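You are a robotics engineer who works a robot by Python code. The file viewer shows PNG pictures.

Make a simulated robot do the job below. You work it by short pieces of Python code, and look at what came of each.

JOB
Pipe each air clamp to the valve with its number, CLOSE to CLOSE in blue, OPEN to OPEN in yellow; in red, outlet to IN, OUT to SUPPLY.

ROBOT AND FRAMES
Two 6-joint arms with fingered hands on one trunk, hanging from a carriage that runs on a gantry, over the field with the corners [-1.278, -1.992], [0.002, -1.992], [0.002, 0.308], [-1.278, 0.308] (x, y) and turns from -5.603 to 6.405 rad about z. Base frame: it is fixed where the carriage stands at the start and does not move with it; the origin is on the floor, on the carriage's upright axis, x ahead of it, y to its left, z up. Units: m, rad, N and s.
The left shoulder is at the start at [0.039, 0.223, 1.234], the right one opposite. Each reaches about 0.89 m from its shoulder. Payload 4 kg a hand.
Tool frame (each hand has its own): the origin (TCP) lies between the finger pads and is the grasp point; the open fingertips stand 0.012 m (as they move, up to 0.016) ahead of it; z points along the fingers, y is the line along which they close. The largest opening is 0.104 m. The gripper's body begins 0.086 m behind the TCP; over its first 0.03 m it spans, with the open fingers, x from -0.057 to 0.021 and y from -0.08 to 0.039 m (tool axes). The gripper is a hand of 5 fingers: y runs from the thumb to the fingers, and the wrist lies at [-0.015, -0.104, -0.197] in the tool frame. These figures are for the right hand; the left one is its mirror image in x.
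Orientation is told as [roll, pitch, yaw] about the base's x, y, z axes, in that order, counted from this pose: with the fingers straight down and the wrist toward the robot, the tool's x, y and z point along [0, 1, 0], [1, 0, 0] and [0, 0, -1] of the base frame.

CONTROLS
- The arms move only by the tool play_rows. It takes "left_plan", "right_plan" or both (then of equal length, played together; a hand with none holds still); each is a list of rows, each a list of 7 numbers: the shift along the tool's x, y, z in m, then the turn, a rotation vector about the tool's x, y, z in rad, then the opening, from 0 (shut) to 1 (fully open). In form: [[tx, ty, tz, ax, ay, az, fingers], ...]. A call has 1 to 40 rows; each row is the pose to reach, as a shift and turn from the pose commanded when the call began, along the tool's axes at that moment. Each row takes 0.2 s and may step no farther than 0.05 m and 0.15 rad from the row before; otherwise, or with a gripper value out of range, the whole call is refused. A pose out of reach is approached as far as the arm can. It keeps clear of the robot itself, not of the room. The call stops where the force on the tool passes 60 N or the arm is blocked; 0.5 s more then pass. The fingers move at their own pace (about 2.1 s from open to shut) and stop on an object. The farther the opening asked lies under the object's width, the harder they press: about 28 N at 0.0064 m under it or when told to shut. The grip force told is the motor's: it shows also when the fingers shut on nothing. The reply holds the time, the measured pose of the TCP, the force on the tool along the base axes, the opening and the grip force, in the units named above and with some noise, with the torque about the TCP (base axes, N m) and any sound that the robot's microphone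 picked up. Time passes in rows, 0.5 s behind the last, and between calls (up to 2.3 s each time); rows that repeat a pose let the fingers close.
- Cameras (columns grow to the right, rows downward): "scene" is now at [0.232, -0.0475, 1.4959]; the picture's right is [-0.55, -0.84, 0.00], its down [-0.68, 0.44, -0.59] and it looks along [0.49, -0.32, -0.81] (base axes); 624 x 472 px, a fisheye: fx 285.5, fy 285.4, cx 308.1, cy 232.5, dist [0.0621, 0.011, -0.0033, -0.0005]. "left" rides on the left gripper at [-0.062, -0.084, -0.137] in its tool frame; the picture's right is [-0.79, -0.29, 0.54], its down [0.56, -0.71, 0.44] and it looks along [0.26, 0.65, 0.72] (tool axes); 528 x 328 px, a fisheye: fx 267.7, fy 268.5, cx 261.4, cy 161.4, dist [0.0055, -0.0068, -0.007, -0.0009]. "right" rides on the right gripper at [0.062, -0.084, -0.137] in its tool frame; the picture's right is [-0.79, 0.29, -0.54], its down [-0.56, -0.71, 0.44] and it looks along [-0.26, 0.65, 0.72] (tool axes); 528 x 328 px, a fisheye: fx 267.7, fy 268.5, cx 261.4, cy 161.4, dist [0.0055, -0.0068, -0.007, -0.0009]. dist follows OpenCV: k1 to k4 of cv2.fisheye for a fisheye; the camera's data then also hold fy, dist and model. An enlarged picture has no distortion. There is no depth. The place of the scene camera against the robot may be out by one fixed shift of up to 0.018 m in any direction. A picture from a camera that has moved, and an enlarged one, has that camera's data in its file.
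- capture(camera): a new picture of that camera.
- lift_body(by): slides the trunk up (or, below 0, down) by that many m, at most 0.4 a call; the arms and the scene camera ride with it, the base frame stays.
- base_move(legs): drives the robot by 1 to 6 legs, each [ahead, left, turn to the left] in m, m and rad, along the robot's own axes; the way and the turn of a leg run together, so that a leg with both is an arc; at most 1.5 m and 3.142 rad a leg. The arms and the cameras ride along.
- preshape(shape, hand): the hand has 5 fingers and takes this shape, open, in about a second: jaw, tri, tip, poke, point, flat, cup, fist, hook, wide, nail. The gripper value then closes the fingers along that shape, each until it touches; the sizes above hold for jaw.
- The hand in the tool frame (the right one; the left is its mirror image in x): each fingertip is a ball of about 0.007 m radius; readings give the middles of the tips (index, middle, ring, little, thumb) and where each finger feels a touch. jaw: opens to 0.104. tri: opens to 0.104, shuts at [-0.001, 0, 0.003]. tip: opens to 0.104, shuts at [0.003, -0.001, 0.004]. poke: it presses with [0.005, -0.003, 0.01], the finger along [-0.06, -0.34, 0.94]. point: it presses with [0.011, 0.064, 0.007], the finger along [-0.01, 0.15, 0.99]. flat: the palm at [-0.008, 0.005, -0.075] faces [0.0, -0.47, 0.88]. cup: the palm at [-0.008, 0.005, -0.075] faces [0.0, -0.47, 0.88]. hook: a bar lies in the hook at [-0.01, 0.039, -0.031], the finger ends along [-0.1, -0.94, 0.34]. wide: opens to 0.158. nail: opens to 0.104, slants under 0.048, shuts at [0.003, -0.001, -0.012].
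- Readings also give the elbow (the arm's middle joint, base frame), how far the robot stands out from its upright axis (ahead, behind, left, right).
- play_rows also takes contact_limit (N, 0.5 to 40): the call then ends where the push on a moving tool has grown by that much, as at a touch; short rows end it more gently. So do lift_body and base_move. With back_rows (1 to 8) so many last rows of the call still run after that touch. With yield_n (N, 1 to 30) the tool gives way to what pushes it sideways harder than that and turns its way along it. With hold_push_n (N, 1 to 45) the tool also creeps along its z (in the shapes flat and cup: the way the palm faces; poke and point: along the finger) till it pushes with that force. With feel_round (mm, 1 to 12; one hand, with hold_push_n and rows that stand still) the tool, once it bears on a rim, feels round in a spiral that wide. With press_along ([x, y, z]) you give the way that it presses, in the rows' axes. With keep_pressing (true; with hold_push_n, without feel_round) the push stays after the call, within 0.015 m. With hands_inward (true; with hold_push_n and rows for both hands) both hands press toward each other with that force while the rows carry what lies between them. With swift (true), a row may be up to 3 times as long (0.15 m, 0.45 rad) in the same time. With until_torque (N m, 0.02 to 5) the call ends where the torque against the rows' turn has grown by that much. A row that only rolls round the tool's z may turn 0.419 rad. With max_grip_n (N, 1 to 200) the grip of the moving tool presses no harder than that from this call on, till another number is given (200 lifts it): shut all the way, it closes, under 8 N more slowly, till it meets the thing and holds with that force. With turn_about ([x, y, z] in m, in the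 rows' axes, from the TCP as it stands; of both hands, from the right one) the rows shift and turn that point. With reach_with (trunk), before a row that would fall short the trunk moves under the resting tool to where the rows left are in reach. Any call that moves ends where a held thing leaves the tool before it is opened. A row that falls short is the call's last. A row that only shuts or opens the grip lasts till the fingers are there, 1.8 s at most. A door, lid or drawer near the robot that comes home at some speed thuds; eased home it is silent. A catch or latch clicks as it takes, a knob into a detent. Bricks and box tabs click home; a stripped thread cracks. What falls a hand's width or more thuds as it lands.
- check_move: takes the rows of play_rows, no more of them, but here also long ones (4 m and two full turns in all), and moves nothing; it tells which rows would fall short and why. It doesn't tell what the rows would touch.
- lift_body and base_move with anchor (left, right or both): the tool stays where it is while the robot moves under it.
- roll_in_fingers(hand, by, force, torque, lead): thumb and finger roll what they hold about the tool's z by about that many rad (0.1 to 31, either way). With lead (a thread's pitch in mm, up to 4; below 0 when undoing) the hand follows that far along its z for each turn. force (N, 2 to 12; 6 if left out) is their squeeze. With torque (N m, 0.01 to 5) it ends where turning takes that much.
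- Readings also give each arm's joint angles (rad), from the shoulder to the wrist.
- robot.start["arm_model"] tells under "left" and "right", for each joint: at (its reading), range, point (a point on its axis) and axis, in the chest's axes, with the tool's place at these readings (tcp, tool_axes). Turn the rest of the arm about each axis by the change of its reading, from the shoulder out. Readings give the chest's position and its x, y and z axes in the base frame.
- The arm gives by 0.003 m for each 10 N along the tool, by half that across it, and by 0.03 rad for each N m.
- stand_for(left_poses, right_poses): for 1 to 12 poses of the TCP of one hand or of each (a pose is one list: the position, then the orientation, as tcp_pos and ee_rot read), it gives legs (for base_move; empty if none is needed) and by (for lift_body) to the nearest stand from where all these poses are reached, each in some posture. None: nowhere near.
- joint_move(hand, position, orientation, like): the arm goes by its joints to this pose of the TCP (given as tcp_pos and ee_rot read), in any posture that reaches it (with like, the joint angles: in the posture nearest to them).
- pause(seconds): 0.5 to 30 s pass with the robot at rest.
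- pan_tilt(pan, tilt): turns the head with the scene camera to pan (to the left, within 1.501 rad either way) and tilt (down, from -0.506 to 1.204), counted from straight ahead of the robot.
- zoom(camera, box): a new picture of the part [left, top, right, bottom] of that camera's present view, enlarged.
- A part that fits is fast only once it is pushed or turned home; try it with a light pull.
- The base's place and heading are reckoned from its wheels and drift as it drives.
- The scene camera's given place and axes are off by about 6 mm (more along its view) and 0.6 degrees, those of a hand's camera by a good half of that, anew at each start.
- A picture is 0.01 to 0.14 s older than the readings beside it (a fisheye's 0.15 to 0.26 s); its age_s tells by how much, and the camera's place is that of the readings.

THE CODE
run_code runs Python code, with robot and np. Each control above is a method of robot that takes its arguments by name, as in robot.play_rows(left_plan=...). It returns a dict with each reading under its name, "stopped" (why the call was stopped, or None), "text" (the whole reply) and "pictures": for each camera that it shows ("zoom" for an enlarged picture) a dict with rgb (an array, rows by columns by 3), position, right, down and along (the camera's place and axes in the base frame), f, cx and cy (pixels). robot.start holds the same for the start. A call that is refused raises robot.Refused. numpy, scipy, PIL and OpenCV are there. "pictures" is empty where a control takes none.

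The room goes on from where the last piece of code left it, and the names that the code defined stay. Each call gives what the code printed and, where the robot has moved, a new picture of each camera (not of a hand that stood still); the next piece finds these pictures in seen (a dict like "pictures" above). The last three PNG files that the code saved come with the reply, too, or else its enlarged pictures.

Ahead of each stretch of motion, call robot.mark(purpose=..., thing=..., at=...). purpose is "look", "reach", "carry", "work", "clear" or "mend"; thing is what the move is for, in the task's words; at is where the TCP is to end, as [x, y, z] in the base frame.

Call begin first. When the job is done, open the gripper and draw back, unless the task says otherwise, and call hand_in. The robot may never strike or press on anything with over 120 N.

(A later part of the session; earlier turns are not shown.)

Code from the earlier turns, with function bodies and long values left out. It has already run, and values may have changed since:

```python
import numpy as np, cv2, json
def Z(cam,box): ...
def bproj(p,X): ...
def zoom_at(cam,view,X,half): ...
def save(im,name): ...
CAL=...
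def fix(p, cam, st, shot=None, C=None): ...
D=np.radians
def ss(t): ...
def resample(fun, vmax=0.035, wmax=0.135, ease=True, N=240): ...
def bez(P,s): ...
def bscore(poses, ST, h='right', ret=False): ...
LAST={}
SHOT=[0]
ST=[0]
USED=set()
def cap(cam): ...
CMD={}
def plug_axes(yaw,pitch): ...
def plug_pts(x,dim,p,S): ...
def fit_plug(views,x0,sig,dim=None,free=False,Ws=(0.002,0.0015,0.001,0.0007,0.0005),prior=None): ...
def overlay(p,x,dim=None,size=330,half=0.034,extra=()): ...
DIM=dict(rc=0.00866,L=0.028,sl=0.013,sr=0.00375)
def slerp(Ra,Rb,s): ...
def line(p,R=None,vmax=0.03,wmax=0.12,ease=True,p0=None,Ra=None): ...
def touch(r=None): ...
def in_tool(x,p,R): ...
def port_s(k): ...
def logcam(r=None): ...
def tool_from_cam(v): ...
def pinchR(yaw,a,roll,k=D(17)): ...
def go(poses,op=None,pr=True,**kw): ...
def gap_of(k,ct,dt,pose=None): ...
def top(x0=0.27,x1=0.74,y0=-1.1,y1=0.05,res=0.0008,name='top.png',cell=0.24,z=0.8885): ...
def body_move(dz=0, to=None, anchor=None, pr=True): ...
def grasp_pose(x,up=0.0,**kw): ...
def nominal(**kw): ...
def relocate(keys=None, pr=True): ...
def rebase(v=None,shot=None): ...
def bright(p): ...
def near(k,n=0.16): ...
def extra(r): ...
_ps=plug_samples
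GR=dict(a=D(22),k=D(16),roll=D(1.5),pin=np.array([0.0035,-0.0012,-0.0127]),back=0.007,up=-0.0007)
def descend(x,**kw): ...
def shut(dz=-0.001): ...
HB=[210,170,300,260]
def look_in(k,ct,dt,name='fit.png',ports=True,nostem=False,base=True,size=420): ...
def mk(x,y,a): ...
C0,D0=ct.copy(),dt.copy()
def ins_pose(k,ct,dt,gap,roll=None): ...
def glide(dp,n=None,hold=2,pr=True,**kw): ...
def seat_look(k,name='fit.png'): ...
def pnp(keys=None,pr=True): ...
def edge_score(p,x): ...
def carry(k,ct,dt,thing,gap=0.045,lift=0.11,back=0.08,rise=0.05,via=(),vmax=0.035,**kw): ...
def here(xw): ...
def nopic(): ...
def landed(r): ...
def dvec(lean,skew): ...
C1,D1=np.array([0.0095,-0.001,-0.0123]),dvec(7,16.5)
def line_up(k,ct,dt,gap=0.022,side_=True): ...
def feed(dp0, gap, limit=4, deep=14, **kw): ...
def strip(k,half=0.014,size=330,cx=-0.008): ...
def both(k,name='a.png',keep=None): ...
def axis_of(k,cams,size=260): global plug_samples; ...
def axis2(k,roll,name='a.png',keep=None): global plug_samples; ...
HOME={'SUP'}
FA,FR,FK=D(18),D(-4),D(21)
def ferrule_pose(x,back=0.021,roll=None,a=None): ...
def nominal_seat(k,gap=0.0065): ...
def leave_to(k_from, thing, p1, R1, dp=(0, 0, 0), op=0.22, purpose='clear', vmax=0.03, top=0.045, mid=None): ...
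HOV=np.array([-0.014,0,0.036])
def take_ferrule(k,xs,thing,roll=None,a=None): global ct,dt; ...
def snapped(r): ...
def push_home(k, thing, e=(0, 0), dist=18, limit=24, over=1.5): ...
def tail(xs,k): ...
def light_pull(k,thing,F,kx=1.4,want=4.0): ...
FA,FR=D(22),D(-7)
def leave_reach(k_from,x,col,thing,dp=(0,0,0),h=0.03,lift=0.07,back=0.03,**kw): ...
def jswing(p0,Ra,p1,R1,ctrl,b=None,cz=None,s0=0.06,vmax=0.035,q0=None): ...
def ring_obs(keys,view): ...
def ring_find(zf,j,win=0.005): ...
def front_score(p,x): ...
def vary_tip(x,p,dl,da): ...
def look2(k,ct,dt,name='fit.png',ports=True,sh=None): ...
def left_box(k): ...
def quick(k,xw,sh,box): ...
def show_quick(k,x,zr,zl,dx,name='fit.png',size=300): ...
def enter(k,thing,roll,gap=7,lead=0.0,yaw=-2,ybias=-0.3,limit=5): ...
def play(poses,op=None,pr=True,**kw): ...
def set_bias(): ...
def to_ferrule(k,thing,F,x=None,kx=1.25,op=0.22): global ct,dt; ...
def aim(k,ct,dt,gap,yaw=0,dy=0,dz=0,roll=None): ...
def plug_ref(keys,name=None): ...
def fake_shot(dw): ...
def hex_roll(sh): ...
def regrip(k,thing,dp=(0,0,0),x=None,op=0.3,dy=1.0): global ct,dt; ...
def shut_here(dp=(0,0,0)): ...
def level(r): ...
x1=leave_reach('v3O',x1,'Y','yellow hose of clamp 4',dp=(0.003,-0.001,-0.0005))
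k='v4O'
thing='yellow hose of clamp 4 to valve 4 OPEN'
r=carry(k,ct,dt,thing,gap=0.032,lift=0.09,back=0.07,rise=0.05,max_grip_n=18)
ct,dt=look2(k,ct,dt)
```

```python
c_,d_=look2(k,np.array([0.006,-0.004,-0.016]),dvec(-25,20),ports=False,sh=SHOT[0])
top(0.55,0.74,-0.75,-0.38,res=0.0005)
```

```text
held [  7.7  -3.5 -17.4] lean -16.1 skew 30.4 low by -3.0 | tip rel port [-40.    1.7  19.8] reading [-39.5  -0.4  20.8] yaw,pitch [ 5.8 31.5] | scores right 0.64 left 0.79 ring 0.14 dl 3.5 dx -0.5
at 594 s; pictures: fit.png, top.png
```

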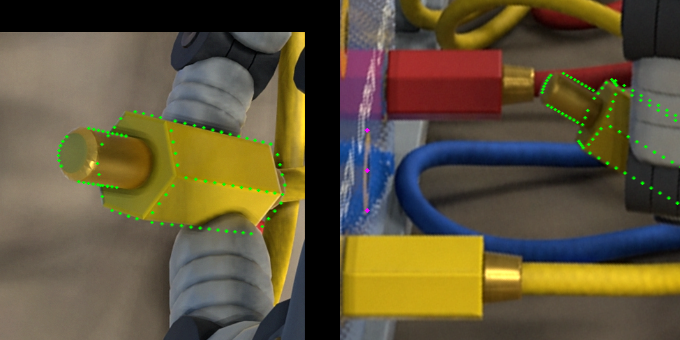

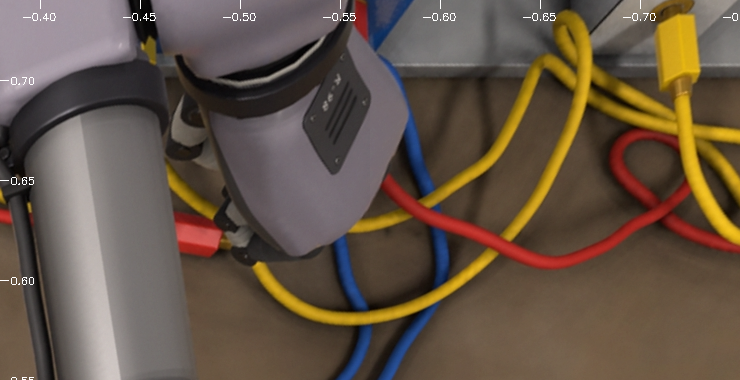

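```python
pin=CMD['p']+CMD['R']@GR['pin'];print(pin)
tgt=np.array([0.661,-0.485,0.8925]);p1=CMD['p']+tgt-pin;p0=CMD['p'].copy();Rn=CMD['R'].copy()
robot.mark(purpose='mend',thing='yellow plug of clamp 4, pivoted in the pinch',at=p1.tolist())
poses=resample(lambda s:(bez([p0,p1+[-0.002,0,0.018],p1],s),Rn),0.008,0.05,N=20)+[(p1,Rn)]*2
r=go(poses,0.0,pr=False);print('t',r['time'],r['stopped'] or '','F',r.get('right_mean force'),'w',r['right_width'],'grip',r['right_grip_force'],extra(r));touch()
c_,d_=look2(k,np.array([0.008,-0.004,-0.013]),dvec(8,26))
```

```text
[ 0.6446 -0.4855  0.9252]
t 596.3  F [-0.59, 0.38, 0.26] w 0.0045 grip 8.0 []
   tips [[0.0069, 0.0067, -0.012], [-0.0102, -0.0024, -0.0588], [-0.0003, -0.0102, -0.0139]] touch [[0.0064, 0.006, -0.013], None, None, None, [0.0001, -0.009, -0.014]]
pnp [] shift mm [0. 0. 0.] rms None
held [ 6.2  0.  -2.9] lean 3.4 skew 31.6 low by 10.0 | tip rel port [-18.3   4.  -36.4] reading [-17.2   2.2 -35.8] yaw,pitch [ 9.8 12.2] | scores right 0.45 left 0.44 ring 0.14 dl -7.7 dx 2.5
at 597 s; pictures: scene, right, fit.png
```

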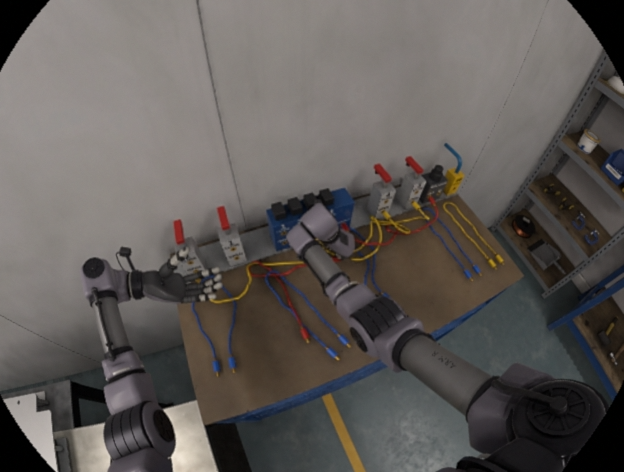

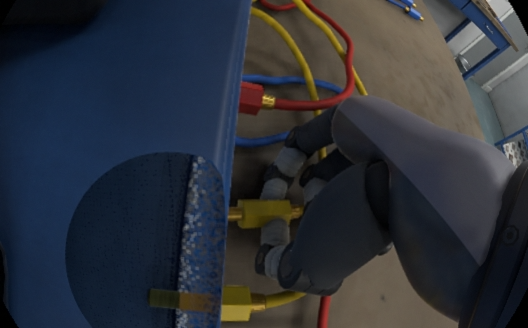

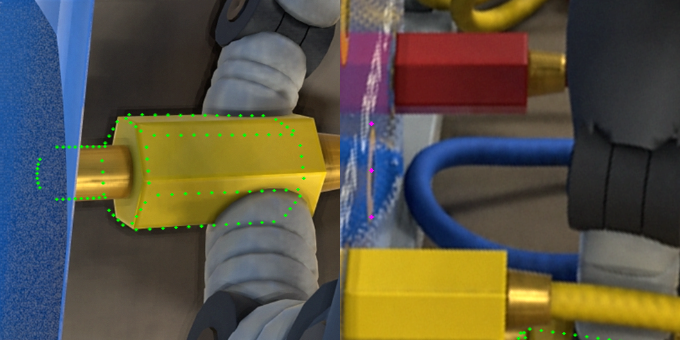

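```python
c_,d_=look_in(k,np.array([0.006,-0.004,-0.013]),dvec(10,30),ports=False,base=False,nostem=True)
print(np.round(CMD['p']+CMD['R']@[0.062,-0.084,-0.137],3))
```

```text
held [  8.8  -4.5 -11.8] tip [ 31.2 -17.   -3.4] lean 18.0 skew 29.3 | tip rel port [-16.    5.5 -33.4] yaw,pitch [ 9.2 -2.6] [(0.64, 0.76, -2.6), (0.64, 0.69, -2.9), (0.64, 0.7, -2.6)]
[ 0.713 -0.45   1.041]
at 600 s; pictures: fit.png
```

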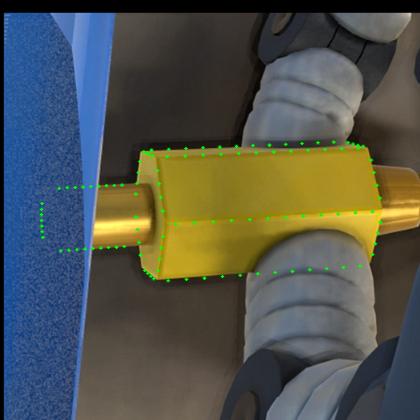

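```python
ct,dt=c_,d_;p1,R1=aim(k,ct,dvec(15,28),24,yaw=3);p0=CMD['p'].copy();Ra=CMD['R'].copy()
robot.mark(purpose='carry',thing=thing,at=ins_pose(k,ct,dt,-0.007)[0].tolist())
poses=[(p0,Ra)]+resample(lambda s:(bez([p0,p0+[-0.005,0,0.02],p1],s),slerp(Ra,R1,s)),0.01,0.06,N=20)
r=go(poses,0.0,pr=False,max_grip_n=200);print('t',r['time'],r['stopped'] or '','F',r['right_ft_force'],'w',r['right_width'],'grip',r['right_grip_force'],extra(r));touch();logcam()
ct,dt=look2(k,ct,dt);set_bias()
```

```text
t 601.2  F [-0.6, 0.3, -0.1] w 0.0034 grip 12.6 []
   tips [[0.0072, 0.0071, -0.0121], [-0.0102, -0.0024, -0.0588], [-0.0017, -0.0109, -0.013]] touch [[0.0055, 0.0049, -0.0115], None, None, None, [-0.0012, -0.0091, -0.0124]]
pnp ['v4C'] shift mm [-2.7  0.4  0. ] rms 0.1
held [ 3.2 -2.  -3.4] lean 15.5 skew 30.5 low by 8.3 | tip rel port [-29.9   2.3  -9.9] reading [-28.3   0.3  -9.2] yaw,pitch [5.2 1.4] | scores right 0.52 left 0.52 ring 0.13 dl -0.3 dx 2.5
   aim minus true, mm [ 1.4 -0.9 -0.5]
at 604 s; pictures: scene, right, fit.png
```

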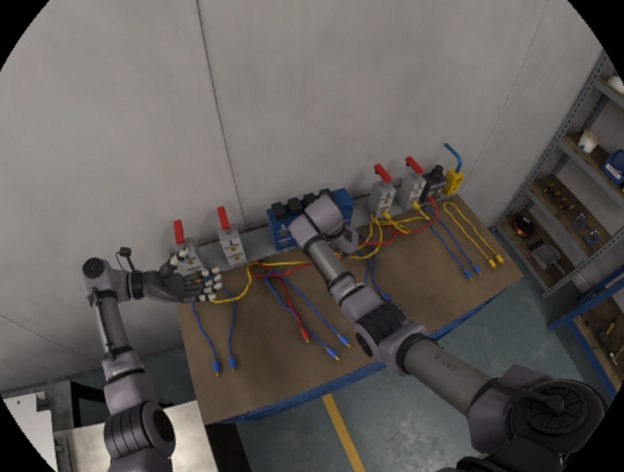

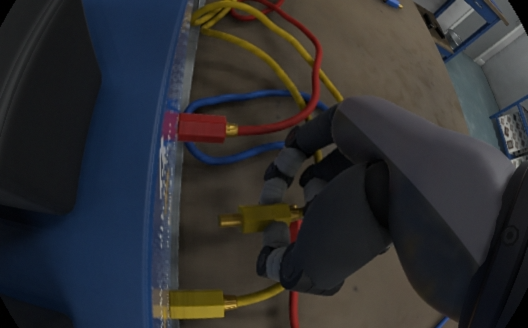

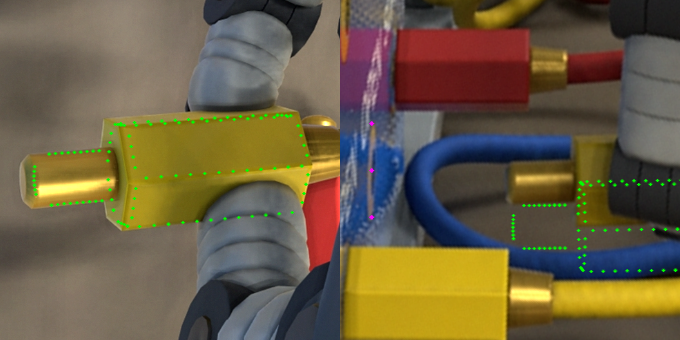

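```python
def look2(k,ct,dt,name='fit.png',ports=True,sh=None):
    st=ST[0];X,yw=port_s(k)
    if ports:sh,vr=pnp(near(k,0.12) if k[0] in 'vS' else near(k,0.15))
    else:vr=cap('right')
    vl=fix(cap('left'),'left',st);pose=tool_from_cam(fix(vr,'right',st,sh,dict(CAL,right=np.zeros(6))));pt,Rt=pose;c=pt+Rt@ct;n=np.linalg.norm(X-vl['position'])
    zl=fix(zoom_at('left',vl,(X+c)/2,int(max(18,(np.linalg.norm(X-c)/2+0.022)/n*268))),'left',st);zr=fix(Z('right',HB),'right',st,sh);CMD['p'],CMD['R']=pt.copy(),Rt.copy()
    rf=ring_find(zl,k);du,sr,n=rf if rf else (np.zeros(2),0,n);zl['position']=zl['position']-(zl['right']*du[0]+zl['down']*du[1])*n/zl['f']
    T=np.array(LAST['right_fingertips']);m=(T[0]+T[4])/2
    def xx(d,dv=0,ro=0,b=0.006):c=pt+Rt@(m+d*b)+zr['down']*dv;d=Rt@d;return np.r_[c,np.arctan2(d[1],d[0]),np.arcsin(d[2]),ro]
    sg=np.r_[.003,.003,.0002,.15,.1,.5];f=lambda x0:(lambda x:(edge_score(zr,x),x))(fit_plug([zr],x0,sg,Ws=(0.003,0.002,0.001,0.0005))[0])
    C=[f(xx(d_,0,r_)) for d_ in(dt,dvec(12,22),dvec(15,32)) for r_ in(0,0.35,0.7)]
    if max(a[0] for a in C)<0.68:C+=[f(xx(dvec(l_,s_),dv,r_)) for l_ in(-10,5,22) for s_ in(14,28,42) for dv in(-0.002,0.002) for r_ in(0,0.5)]
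    x0=max(C,key=lambda a:a[0])[1];G_=[(front_score(zl,vary_tip(x0,zr,dl,D(da))+[dx,0,0,0,0,0]),dl,da,dx) for dl in np.arange(-0.008,0.0081,0.0007) for da in range(-16,17,4) for dx in(-0.001,0.0005,0.002)]
    G_.sort(reverse=True);_,dl,da,dx=G_[0];G_=[(front_score(zl,vary_tip(x0,zr,dl+a,D(da+b_))+[dx+e,0,0,0,0,0]),dl+a,da+b_,dx+e) for a in np.arange(-0.0009,0.001,0.0003) for b_ in range(-4,5) for e in(-0.0005,0,0.0005)];sl,dl,da,dx=max(G_)
    x1=vary_tip(x0,zr,dl,D(da));x=x1
    for r_ in(0,0.25,-0.25):
        y=fit_plug([zr],x1+[0,0,0,0,0,r_],np.r_[.003,.003,.00003,.1,.001,.3],Ws=(0.0015,0.001,0.0005))[0]
        if r_==0 or edge_score(zr,y)>edge_score(zr,x):x=y
    c_,d_=in_tool(x,pt,Rt);L2.update(x=x,sr=edge_score(zr,x),sl=sl,ring=sr,du=du,low=(c_+d_*((m-c_)@d_)-m)[2]*1000)
    print('held',np.round(c_*1000,1),'lean %.1f skew %.1f'%(np.degrees(np.arcsin(d_[2])),np.degrees(np.arctan2(-d_[1],d_[0]))),'low by %.1f'%L2['low'],'| tip rel port',gap_of(k,c_,d_,pose),'reading',gap_of(k,c_,d_),'yaw,pitch',np.round(np.degrees([x[3]-yw,x[4]]),1),'| scores right %.2f left %.2f ring %.2f'%(L2['sr'],sl,sr),du,'dl %.1f dx %.1f'%(dl*1000,dx*1000))
    half=max(0.022,np.linalg.norm(X-c)/2+0.006);size=340;g=np.linspace(half,-half,size);cx=0.006-half;Pg=X+np.stack(np.broadcast_arrays(g[None,:]+cx,0*g[None,:],g[:,None]),-1);uv=bproj(zl,Pg.reshape(-1,3)).reshape(size,size,2).astype(np.float32)
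    im=cv2.remap(zl['rgb'],uv[...,0],uv[...,1],cv2.INTER_CUBIC);im=np.clip(im*(200/np.percentile(im,97)),0,255).astype(np.uint8);S=_ps(x,DIM,zl);Pm=plug_pts(x+[dx,0,0,0,0,0],DIM,zl,S)[0]
    for Q,col in[(q,(0,255,0)) for q in Pm]+[(X+[0,0,a*0.009],(255,0,255)) for a in(-1,0,1)]:
        d=Q-zl['position'];Q=zl['position']+d*(X[1]-zl['position'][1])/d[1]-X;cv2.circle(im,(int((size/2-(Q[0]-cx)/half*size/2)*4),int((size/2-Q[2]/half*size/2)*4)),4 if col[0]==0 else 7,col,-1,cv2.LINE_AA,2)
    save(np.hstack([overlay(bright(zr),x,size=size,half=0.027),im]),name);return c_,d_
L2={}
ct,dt=look2(k,np.array([0.0088,-0.0045,-0.0118]),dvec(15,30));set_bias();plug_ref(['v3O','SUP'])
```

```text
pnp ['v4C'] shift mm [-2.4  0.6 -0. ] rms 0.1
held [  7.5  -6.7 -11.1] lean 15.0 skew 31.0 low by -0.3 | tip rel port [-25.9   3.7  -0.4] reading [-24.9   1.3   0.4] yaw,pitch [5.6 2. ] | scores right 0.60 left 0.80 ring 0.13 [0. 7.] dl 1.1 dx -0.5
   aim minus true, mm [ 0.9 -1.4 -0.4]
v3O score 0.50 [ 2.8 -1.  -0. ] yaw 1.5
SUP score 0.59 [ 2.4 -0.5 -0. ] yaw 3.0
at 612 s; pictures: scene, fit.png, ref.png
```

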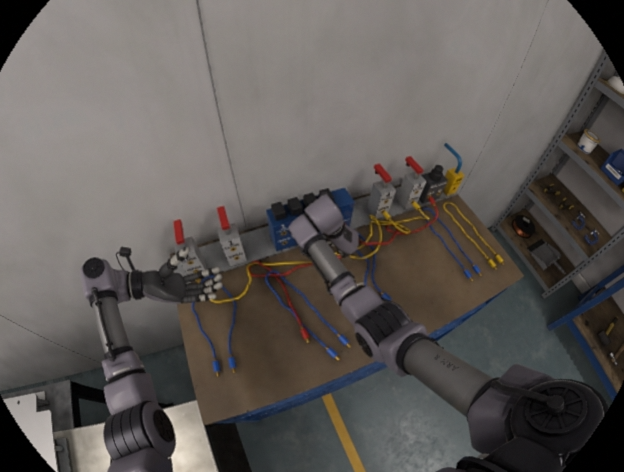

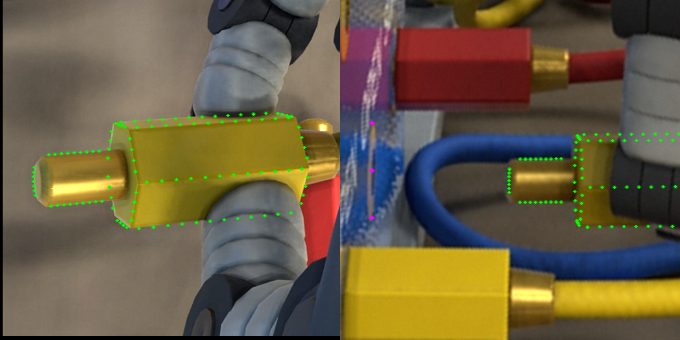

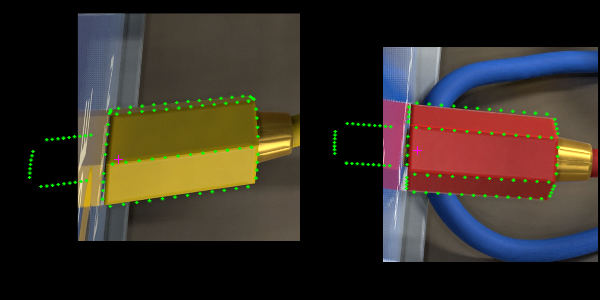

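```python
def enter(k,thing,roll,gap=7,lead=0.0,yaw=-2,ybias=-0.3,limit=5,grip=24,deep=13):
    sh=SHOT[0];box=left_box(k);X,yw=port_s(k);p1,R1=aim(k,ct,dt,gap,yaw=yaw,dy=lead)
    robot.mark(purpose='work',thing=thing,at=ins_pose(k,ct,dt,-0.006)[0].tolist())
    r=go(line(p1,R1,vmax=0.016,wmax=0.1),0.0,pr=False,max_grip_n=grip);d=R1@dt
    e,x,zr,zl,info=quick(k,np.r_[p1+R1@ct,np.arctan2(d[1],d[0]),np.arcsin(d[2]),roll],sh,box)
    print('t',r['time'],'quick: tip',np.round(e,1),'yaw,pitch',np.round(np.degrees([x[3]-yw,x[4]]),1),'scores',np.round(info[:4],2))
    if np.abs(e[1:]).max()<5 and info[0]>0.5 and info[1]>0.5:r=feed((0,-e[1]+ybias,-e[2]),-e[0],limit=limit,deep=deep)
    else:r=None
    show_quick(k,x,zr,zl,info[4]);return r
RI=D(-9);PIT=D(2)
r=enter(k,thing,L2['x'][5],yaw=-2);touch();both(k)
```

```text
t 615.5 quick: tip [-6.9  0.1 -0. ] yaw,pitch [-3.1  2. ] scores [0.3  0.8  0.09 0.  ]
   tips [[0.0061, 0.0086, -0.0109], [-0.0102, -0.0024, -0.0588], [-0.0017, -0.0109, -0.013]] touch [[0.0046, 0.0054, -0.0111], None, None, None, [-0.0012, -0.0073, -0.0111]]
at 617 s; pictures: scene, right, fit.png, a.png
```

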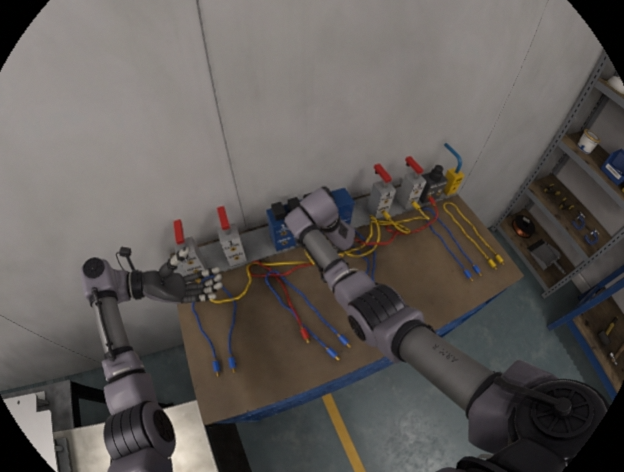

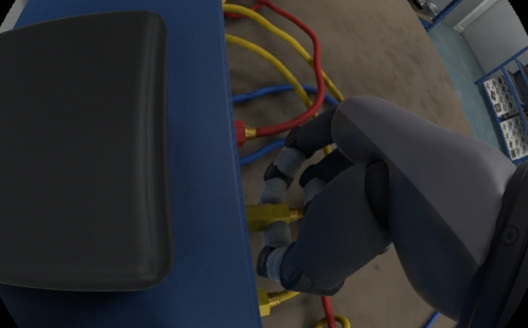

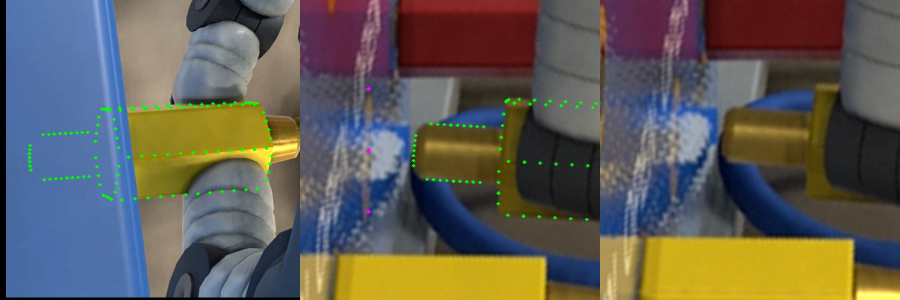

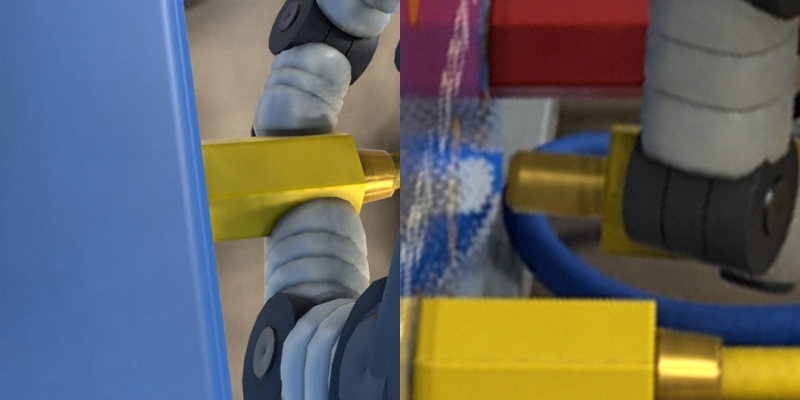

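```python
r=feed((0,-0.3,-1.0),6.9,limit=5,deep=13);touch();both(k)
```

```text
feed t 622.3 stopped in row 9 ( of 10 F [0.4, -1.2, -0.5] grip 24.3 tip [ 8.7 -2.8 -2. ] []
   tips [[0.0067, 0.007, -0.0126], [-0.0102, -0.0024, -0.0588], [-0.0032, -0.0104, -0.0144]] touch [[0.005, 0.0039, -0.0126], None, None, None, [-0.0021, -0.008, -0.0129]]
at 622 s; pictures: scene, right, a.png
```

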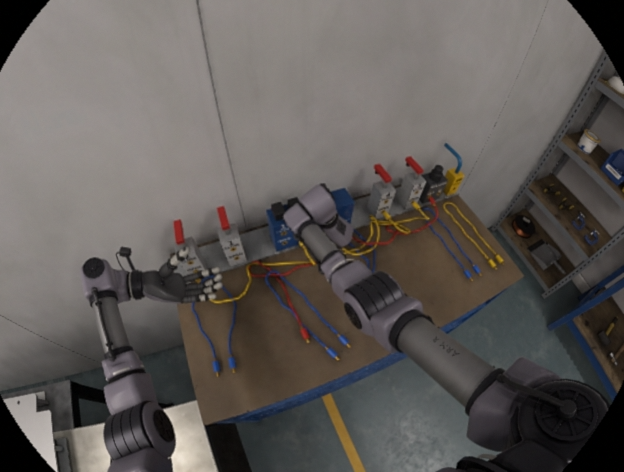

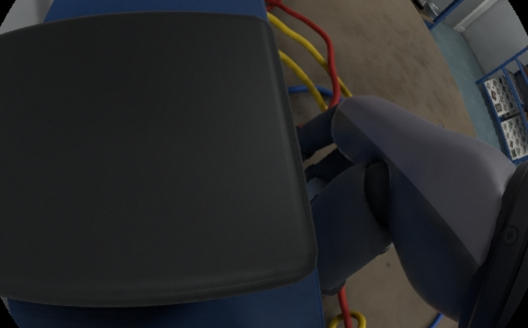

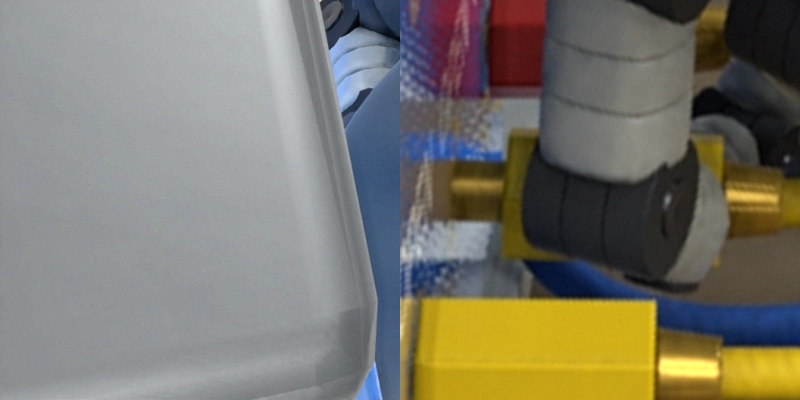

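```python
r=regrip(k,thing,dp=(1.0,0,1.0),op=0.27);both(k)
```

```text
t 625.5  F [0.4, -0.8, 1.0] None tip [ 7.4 -1.3 -1. ] []
at 626 s; pictures: scene, right, a.png
```

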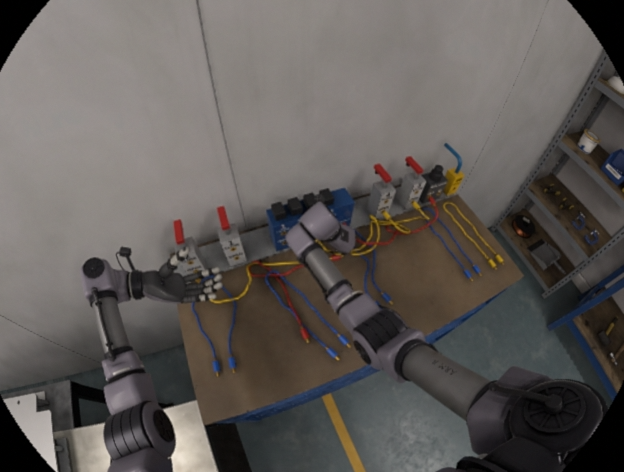

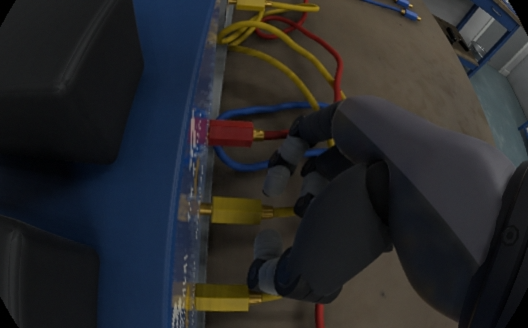

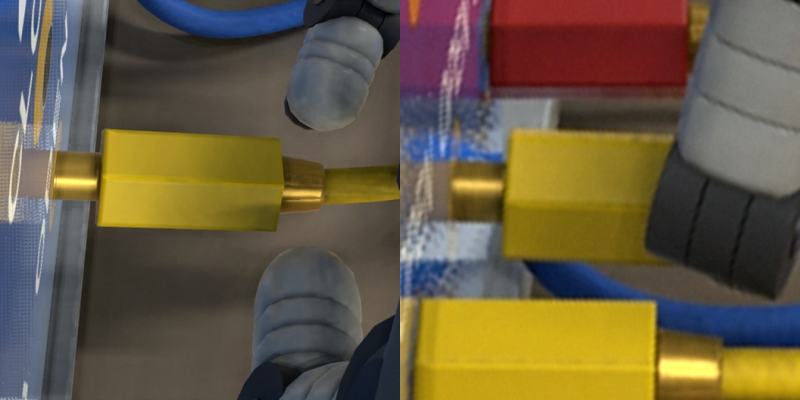

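```python
r=shut_here();lv=level(r);print('level',lv)
if lv is not None and abs(lv)<1.6:
    F=push_home(k,thing,e=(1.8,2.0),dist=17,over=1.2)
both(k)
```

```text
shut t 627.2 F [-0.1, 0.1, 0.0] w 0.0053 grip 27.7
   tips [[0.0069, 0.008, -0.0125], [-0.0107, -0.0039, -0.0515], [0.0011, -0.0084, -0.0141]] touch [[0.0047, 0.004, -0.0118], None, None, None, [0.0013, -0.0035, -0.0125]]
level 1.15
push t 629.4  F [-15.    -1.3    0.35] grip 27.6 tip [15.3 -0.8 -1.4] ['heard: snap']
at 629 s; pictures: scene, right, a.png
```

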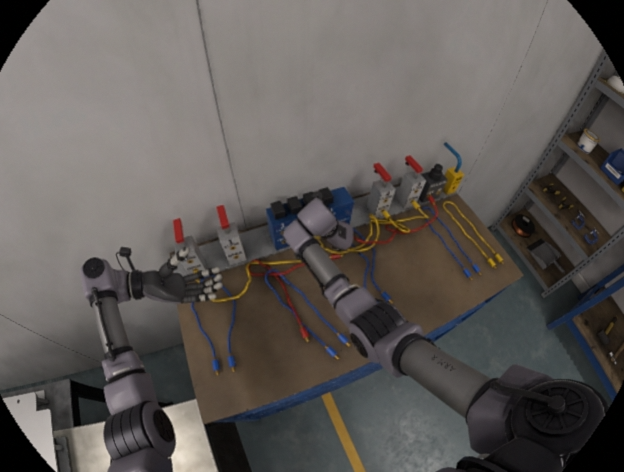

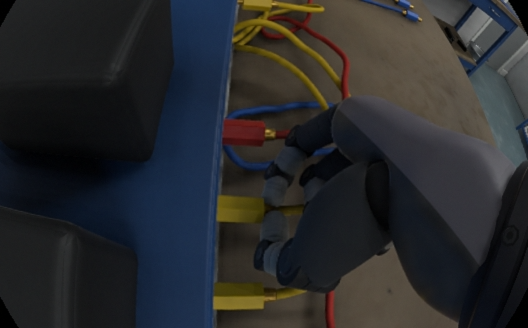

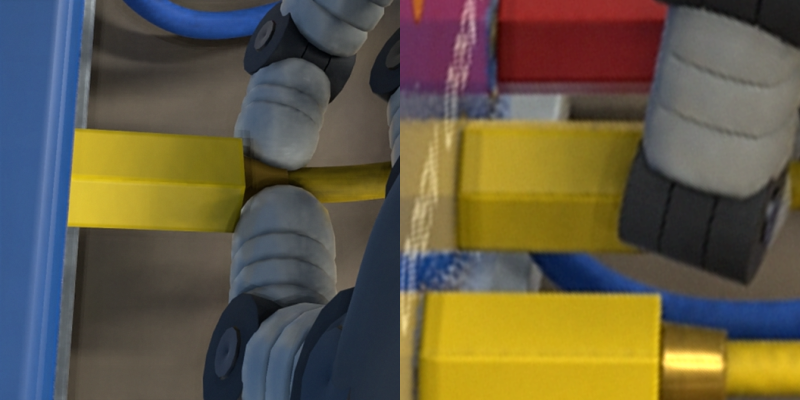

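```python
F=light_pull(k,thing,F,kx=1.6);USED.add(k)
def fposes(j):
    G,RG=ferrule_pose(nominal_seat(j));G=G+[0,0.0005,0.002];return [(G+HOV,RG),(G,RG),(G+[0.018,0.002,0.003],RG)]
def iposes(j,sk=(20,34),ln=(14,)):return [[ins_pose(j,C0,dvec(l_,s_),g) for g in(0.035,-0.012)] for s_ in sk for l_ in ln]
def gposes(x):
    G,RG=grasp_pose(x);return [(G+[0,0,0.04],RG),(G,RG)]
def tab(Ps,ybs,psis=(0.1,0.2,0.3,0.4),czs=(1.37,1.39,1.41,1.43),xb=0):
    S=[(xb,y,ps,cz) for ps in psis for cz in czs for y in ybs];sc=np.min([bscore(P_,S) for P_ in Ps],0).reshape(len(psis),len(czs),len(ybs))
    for i,ps in enumerate(psis):print('%.2f'%ps,' | '.join(''.join(' .' if v<0 else ' %d'%min(9,int(v*20)) for v in sc[i,j]) for j in range(len(czs))))
ybs=np.arange(-0.62,-0.41,0.04);print(ybs)
for n_,Ps in (('c4O',[fposes('c4O')]),('c3O',[fposes('c3O')]),('OUT',[fposes('OUT')]),('c3C',iposes('c3C')+[fposes('c3C')]),('c4C',iposes('c4C')+[fposes('c4C')]),('BD',[gposes(mk(0.396,-0.856,180)),gposes(mk(0.396,-0.901,180))]),('BC',[gposes(mk(0.43,-0.517,190)),gposes(mk(0.44,-0.556,195))])):
    print(n_);tab(Ps,ybs)
nopic()
```

```text
glide [-11.9   0.2  -0.7] t 630.7 F [ 2.8  -1.28 -2.37] grip 28.6 tip [14.6  0.2  2.7]  
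[-0.62 -0.58 -0.54 -0.5  -0.46 -0.42]
c4O
0.10  . 1 2 4 5 6 |  . . 2 4 5 6 |  . . . 3 5 6 |  . . . . . 3
0.20  2 3 4 5 5 5 |  2 3 4 6 6 7 |  . 3 4 6 7 8 |  . . 4 6 7 9
0.30  3 4 4 4 4 4 |  4 5 5 5 5 5 |  4 5 6 6 6 6 |  4 5 6 7 7 7
0.40  3 3 3 2 3 3 |  4 4 4 4 4 4 |  5 5 5 5 5 5 |  6 6 6 6 6 6
c3O
0.10  4 5 7 7 8 8 |  4 5 7 8 9 9 |  4 5 7 8 7 5 |  . . 3 3 . .
0.20  5 5 6 6 6 7 |  6 6 7 7 7 8 |  6 7 8 8 9 9 |  6 7 9 9 9 9
0.30  4 4 4 4 5 6 |  5 5 5 6 6 7 |  6 6 6 7 7 8 |  7 7 7 8 8 9
0.40  2 3 3 3 4 5 |  4 4 4 4 5 6 |  5 5 5 6 6 7 |  6 6 6 7 8 9
OUT
0.10  7 7 8 8 9 4 |  7 8 9 9 5 . |  7 8 7 5 . . |  3 3 0 . . .
0.20  6 6 6 7 8 9 |  7 7 7 8 9 8 |  8 8 9 9 9 4 |  9 9 9 8 5 .
0.30  4 4 5 6 7 8 |  5 6 6 7 8 9 |  6 7 7 8 9 9 |  7 8 8 9 9 7
0.40  3 3 4 5 7 8 |  4 4 5 6 8 9 |  5 6 6 7 9 9 |  6 7 8 9 9 9
c3C
0.10  3 3 3 3 4 1 |  . 4 4 4 1 . |  . . . . . . |  . . . . . .
0.20  1 1 1 2 2 3 |  2 2 2 3 3 4 |  3 3 3 4 4 5 |  5 4 5 5 5 .
0.30  0 0 0 0 1 2 |  1 1 1 1 2 3 |  2 2 2 2 3 4 |  3 3 3 4 4 5
0.40  . . . . 0 1 |  . . 0 0 1 2 |  0 0 1 1 2 3 |  2 2 2 3 3 4
c4C
0.10  . . . 3 3 3 |  . . . . 4 4 |  . . . . . . |  . . . . . .
0.20  . 2 1 1 1 1 |  . 3 2 2 2 2 |  . . 4 3 3 3 |  . . . 5 4 5
0.30  1 0 0 0 0 0 |  2 1 1 1 1 1 |  3 2 2 2 2 2 |  0 3 3 3 3 3
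0.40  . . . . . . |  0 0 . . . 0 |  1 1 0 0 0 1 |  2 2 2 1 2 2
BD
0.10  7 9 9 9 9 9 |  8 9 9 9 9 9 |  8 9 9 9 9 9 |  9 9 9 9 9 9
0.20  9 9 9 9 8 8 |  9 9 9 9 9 9 |  9 9 9 9 9 9 |  9 9 9 9 9 9
0.30  7 1 . . . . |  8 7 4 3 3 4 |  9 9 8 7 7 7 |  9 9 9 9 9 9
0.40  . . . . . . |  . . . . . . |  5 2 . . . . |  9 6 5 5 5 6
BC
0.10  . . . 1 1 1 |  . . . 1 2 2 |  . . 0 1 3 3 |  . . 0 2 4 4
0.20  . . 1 2 2 3 |  . . 1 3 3 3 |  . 0 1 4 4 4 |  . 0 2 4 5 5
0.30  . 1 3 3 4 5 |  . 1 3 4 5 6 |  0 2 4 5 5 7 |  0 2 4 6 6 7
0.40  1 3 4 5 6 8 |  2 4 5 6 7 9 |  2 4 6 7 8 9 |  2 4 6 8 9 9
at 631 s; pictures: scene, left, n.png
```

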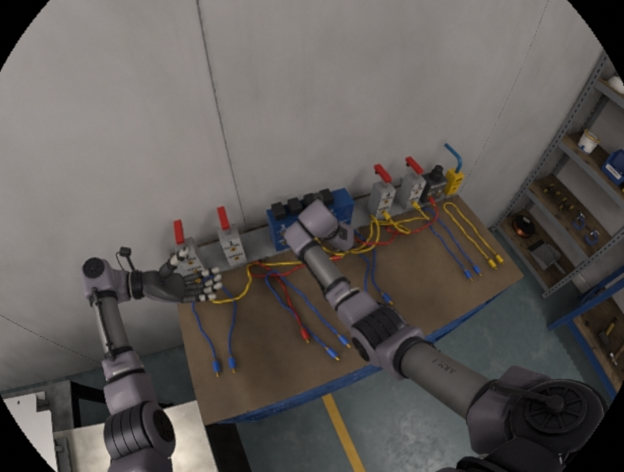

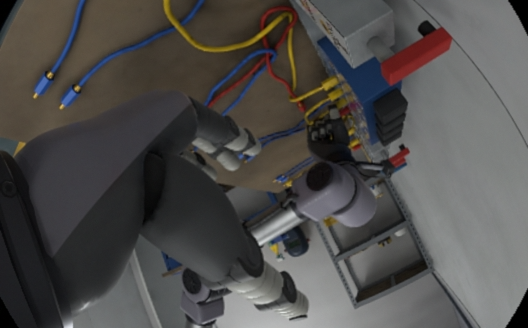

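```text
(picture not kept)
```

```python
G,RG=ferrule_pose(nominal_seat('c4O'));tgt=G+[0,0.0005,0.002]+HOV
robot.mark(purpose='reach',thing='yellow plug in clamp 4 OPEN, to press it home',at=(G+[0,0,0.002]).tolist())
p0=CMD['p']+[0.002,-0.0005,-0.001];Rn=CMD['R'].copy();p1=tgt-[0.004,-0.25,0.03-0.012];print(p0,p1)
poses=[(p0,Rn),(p0+[0,0,0.0015],Rn)]+resample(lambda s:(bez([p0+[0,0,0.0015],p0+[-0.004,0,0.03],p1+[0,0,0.012]],s),Rn),0.018,0.1,N=20)
r=go(poses,0.22,pr=False);print(r['time'],r['stopped'],r['right_ft_force'])
body_move(dz=0.03,to=(0.0,-0.46,0.205));sh,v=relocate()
rebase();xs=seat_look('c4O');set_bias()
```

```text
[ 0.6769 -0.4823  0.9141] [ 0.653  -0.4382  0.9302]
632.7 None [0.4, 0.3, -0.3]
t 633.8 stop None | tcp [ 0.6547 -0.4391  0.972 ] F [0.2, 0.4, 0.9] w 0.0239 g 0.0 q [ 0.57 -0.02  1.09 -0.51 -1.64  2.23] cz 1.4195
t 635.9 stop None | tcp [ 0.6547 -0.6876  0.971 ] F [-0.1, 0.0, 0.5] w 0.0239 g 0.0 q [ 0.57 -0.02  1.09 -0.51 -1.64  2.23] cz 1.4199
   base [-0.003  -0.4598  0.201 ]
   aim-meas [-1.  -0.5  0.6] [ 4.   6.3 -6. ]
stand 6 ports ['v3C', 'v4C', 'v2C', 'v1C', 'c3C', 'IN', 'AIR'] drift mm [-0.3 -1.5  0.6] was [-0.5 -0.2  1.2] rms px 0.12
seat c4O gap mm 7.2 yz [-1.7  0.5] | inl,yaw,pitch [(1.0, 4.3, -1.9), (0.95, 3.9, -3.8), (0.87, 5.7, 5.0)]
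   aim minus true, mm [ 0.4 -1.4 -0.4]
at 636 s; pictures: scene, right, left, fit.png
```

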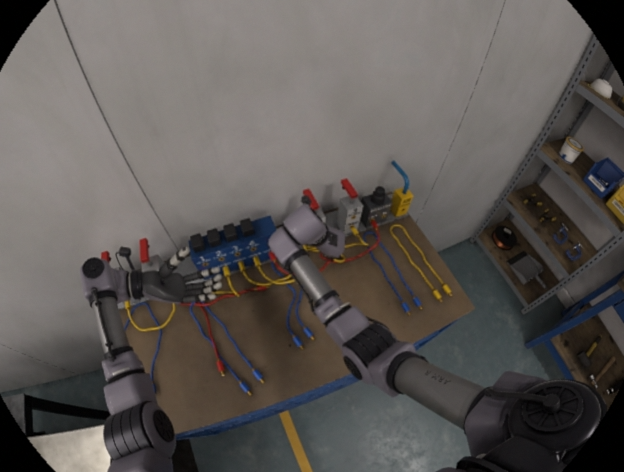

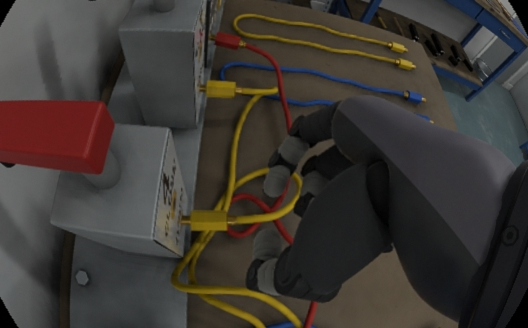

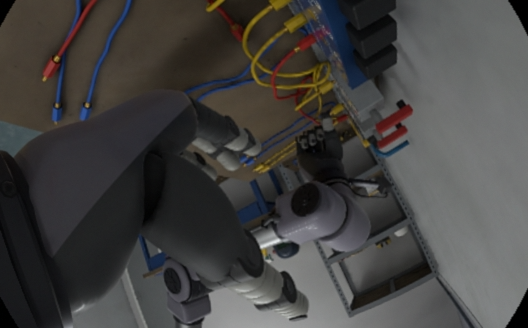

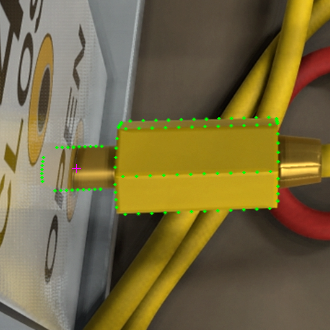

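```python
def ferrule_pose(x,back=0.021,roll=None,a=None):
    d,l,u=plug_axes(x[3],x[4]);yw=CAL['stand'][ST[0]][2]+CAL['rack'][1];R=pinchR(yw,FA if a is None else a,FR if roll is None else roll,FK)
    return x[:3]-d*back-R@GR['pin'],R
def fposes(j):
    G,RG=ferrule_pose(nominal_seat(j));return [(G+HOV,RG),(G,RG),(G+[0.018,0.002,0.003],RG)]
def regrip(k,thing,dp=(0,0,0),x=None,op=0.27,dy=1.0):
    global ct,dt
    x=nominal_seat(k) if x is None else x;G,RG=ferrule_pose(x);pa=CMD['p'].copy();Ra=CMD['R'].copy();p0=pa+np.array(dp)/1000
    robot.mark(purpose='work',thing=thing+': press home',at=(G+[0.008,0,0]).tolist())
    un=[(p0,Ra)]*(2 if np.any(dp) else 0);pin=GR['pin'];a=p0+Ra@pin;b_=G+RG@pin
    def f(s):
        R=slerp(Ra,RG,s);return a+(b_-a)*ss(s)+[0,dy/1000*np.sin(np.pi*s),0]-R@pin,R
    mv=resample(f,0.008,0.09,ease=False,N=20);poses=un+[(p0,Ra)]+mv
    r=go(poses,[0.0]*len(un)+[op]+list(np.linspace(op,0.22,len(mv))),pr=False);logcam();dt=nominal(a=FA,k=FK)[1];ct=GR['pin']+dt*0.021
    print('t',r['time'],r['stopped'] or '','F',r['right_ft_force'],r.get('right_touch'),'tip',gap_of(k,ct,dt),extra(r));return r
def press_seated(k,thing,xs,bias=(1.0,0.8)):
    r=take_ferrule(k,xs,thing);lv=level(r);e=tail(xs,k)+bias;print('level',lv,'tip',gap_of(k,ct,dt),'e',np.round(e,1));F=None
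    if lv is not None and abs(lv)<1.7:
        F=push_home(k,thing,e=e,dist=17,over=1.3)
        if k in HOME:F=light_pull(k,thing,F,kx=1.55)
    both(k);return F
k='c4O';thing='yellow plug in clamp 4 OPEN';print(tail(xs,k))
F=press_seated(k,thing,xs)
```

```text
[ 3.0888 -1.3486]
t 639.5  F [-1.1, -0.6, 0.1] w 0.0014 grip 12.4 [[0.0052, 0.001, -0.011], None, None, None, [0.0023, -0.0068, -0.012]]
level 1.1000000000000003 tip [ 6.5 -4.9  0.4] e [ 4.1 -0.5]
push t 642.0 stopped in row 10 (right hand) F [-24.44  -0.88   1.32] grip 27.9 tip [ 9.6 -2.5 -4.7] []
at 642 s; pictures: scene, right, a.png
```

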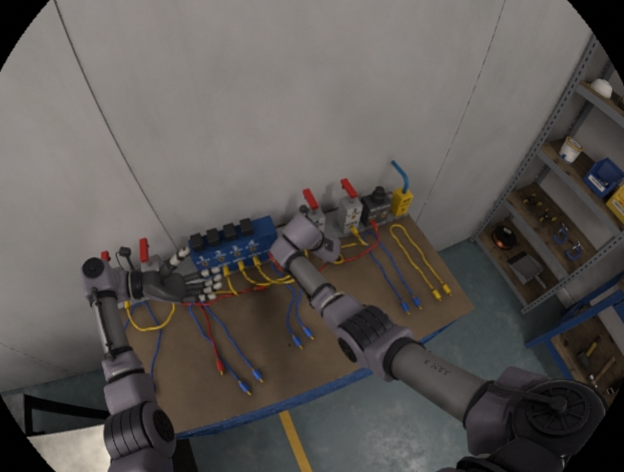

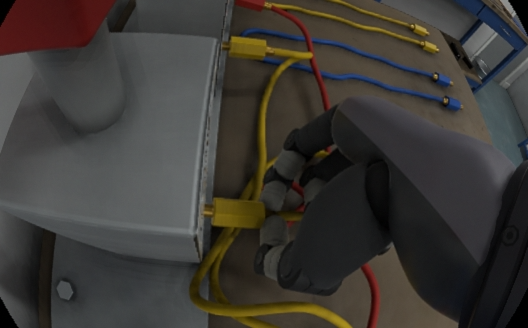

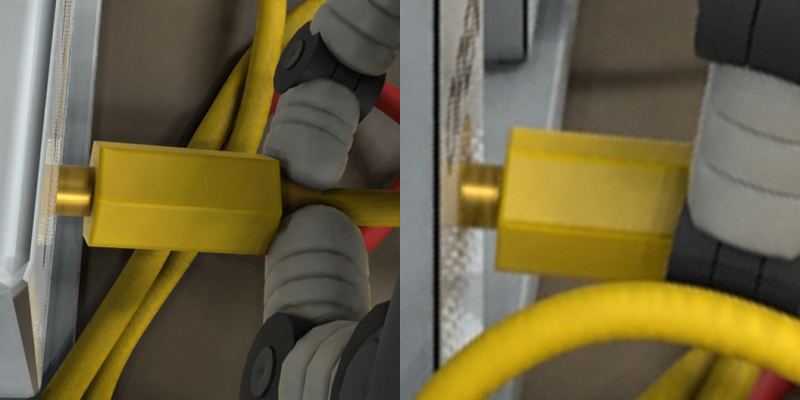

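```python
def repush(k,thing,e,dist=10,limit=22):
    pa=CMD['p'].copy();Rn=CMD['R'].copy();poses=[]
    for s,f in [(-2,0.5),(-2.5,1.1),(-1,1.2)]+[(s,1.0) for s in np.arange(1,dist+0.1,1.8)]:poses.append((pa+np.array([s,e[0]*f-0.03*s,e[1]*f+0.12*s])/1000,Rn))
    r=go(poses+poses[-1:]*2,0.0,pr=False,max_grip_n=200);F=np.array(r.get('right_mean force',r['right_ft_force']))
    print('repush t',r['time'],(r['stopped'] or '')[:30],'F',F,'grip',r['right_grip_force'],'tip',gap_of(k,ct,dt),extra(r))
    if snapped(r):HOME.add(k)
    return F
F=repush(k,thing,(1.0,3.5),dist=8.2)
if k in HOME:F=light_pull(k,thing,F,kx=1.55)
both(k)
```

```text
repush t 644.1  F [-22.59  -0.65   1.08] grip 28.4 tip [11.4 -3.4 -4. ] []
at 644 s; pictures: scene, a.png
```

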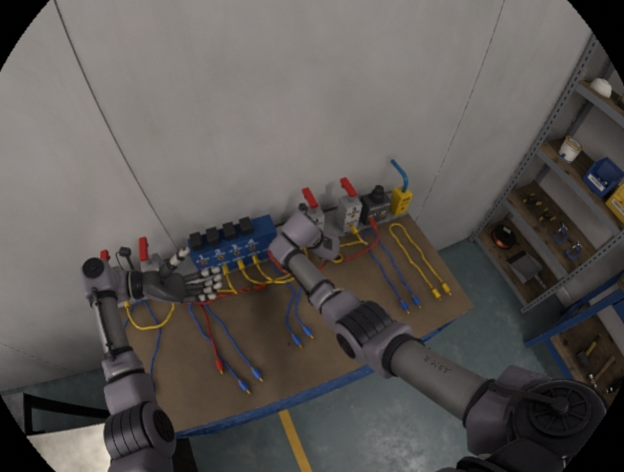

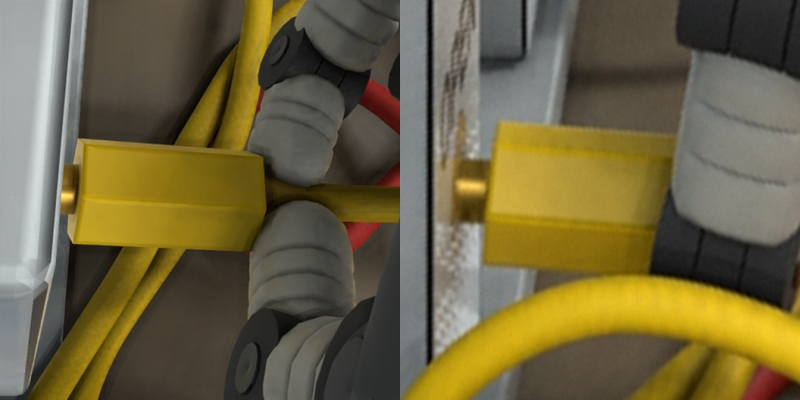

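```python
F=glide((0,1.5,4.5),n=3)
if snapped(LAST):HOME.add(k);F=light_pull(k,thing,F,kx=1.55)
both(k)
```

```text
glide [0.  1.5 4.5] t 645.2 F [-13.2   -3.83  -3.97] grip 28.3 tip [13.4 -1.7  0.6]  ['heard: snap']
glide [-11.1   0.2  -0.7] t 646.5 F [ 4.12 -3.37 -5.37] grip 27.8 tip [11.6 -0.1  5.2]
at 647 s; pictures: scene, right, left, a.png
```

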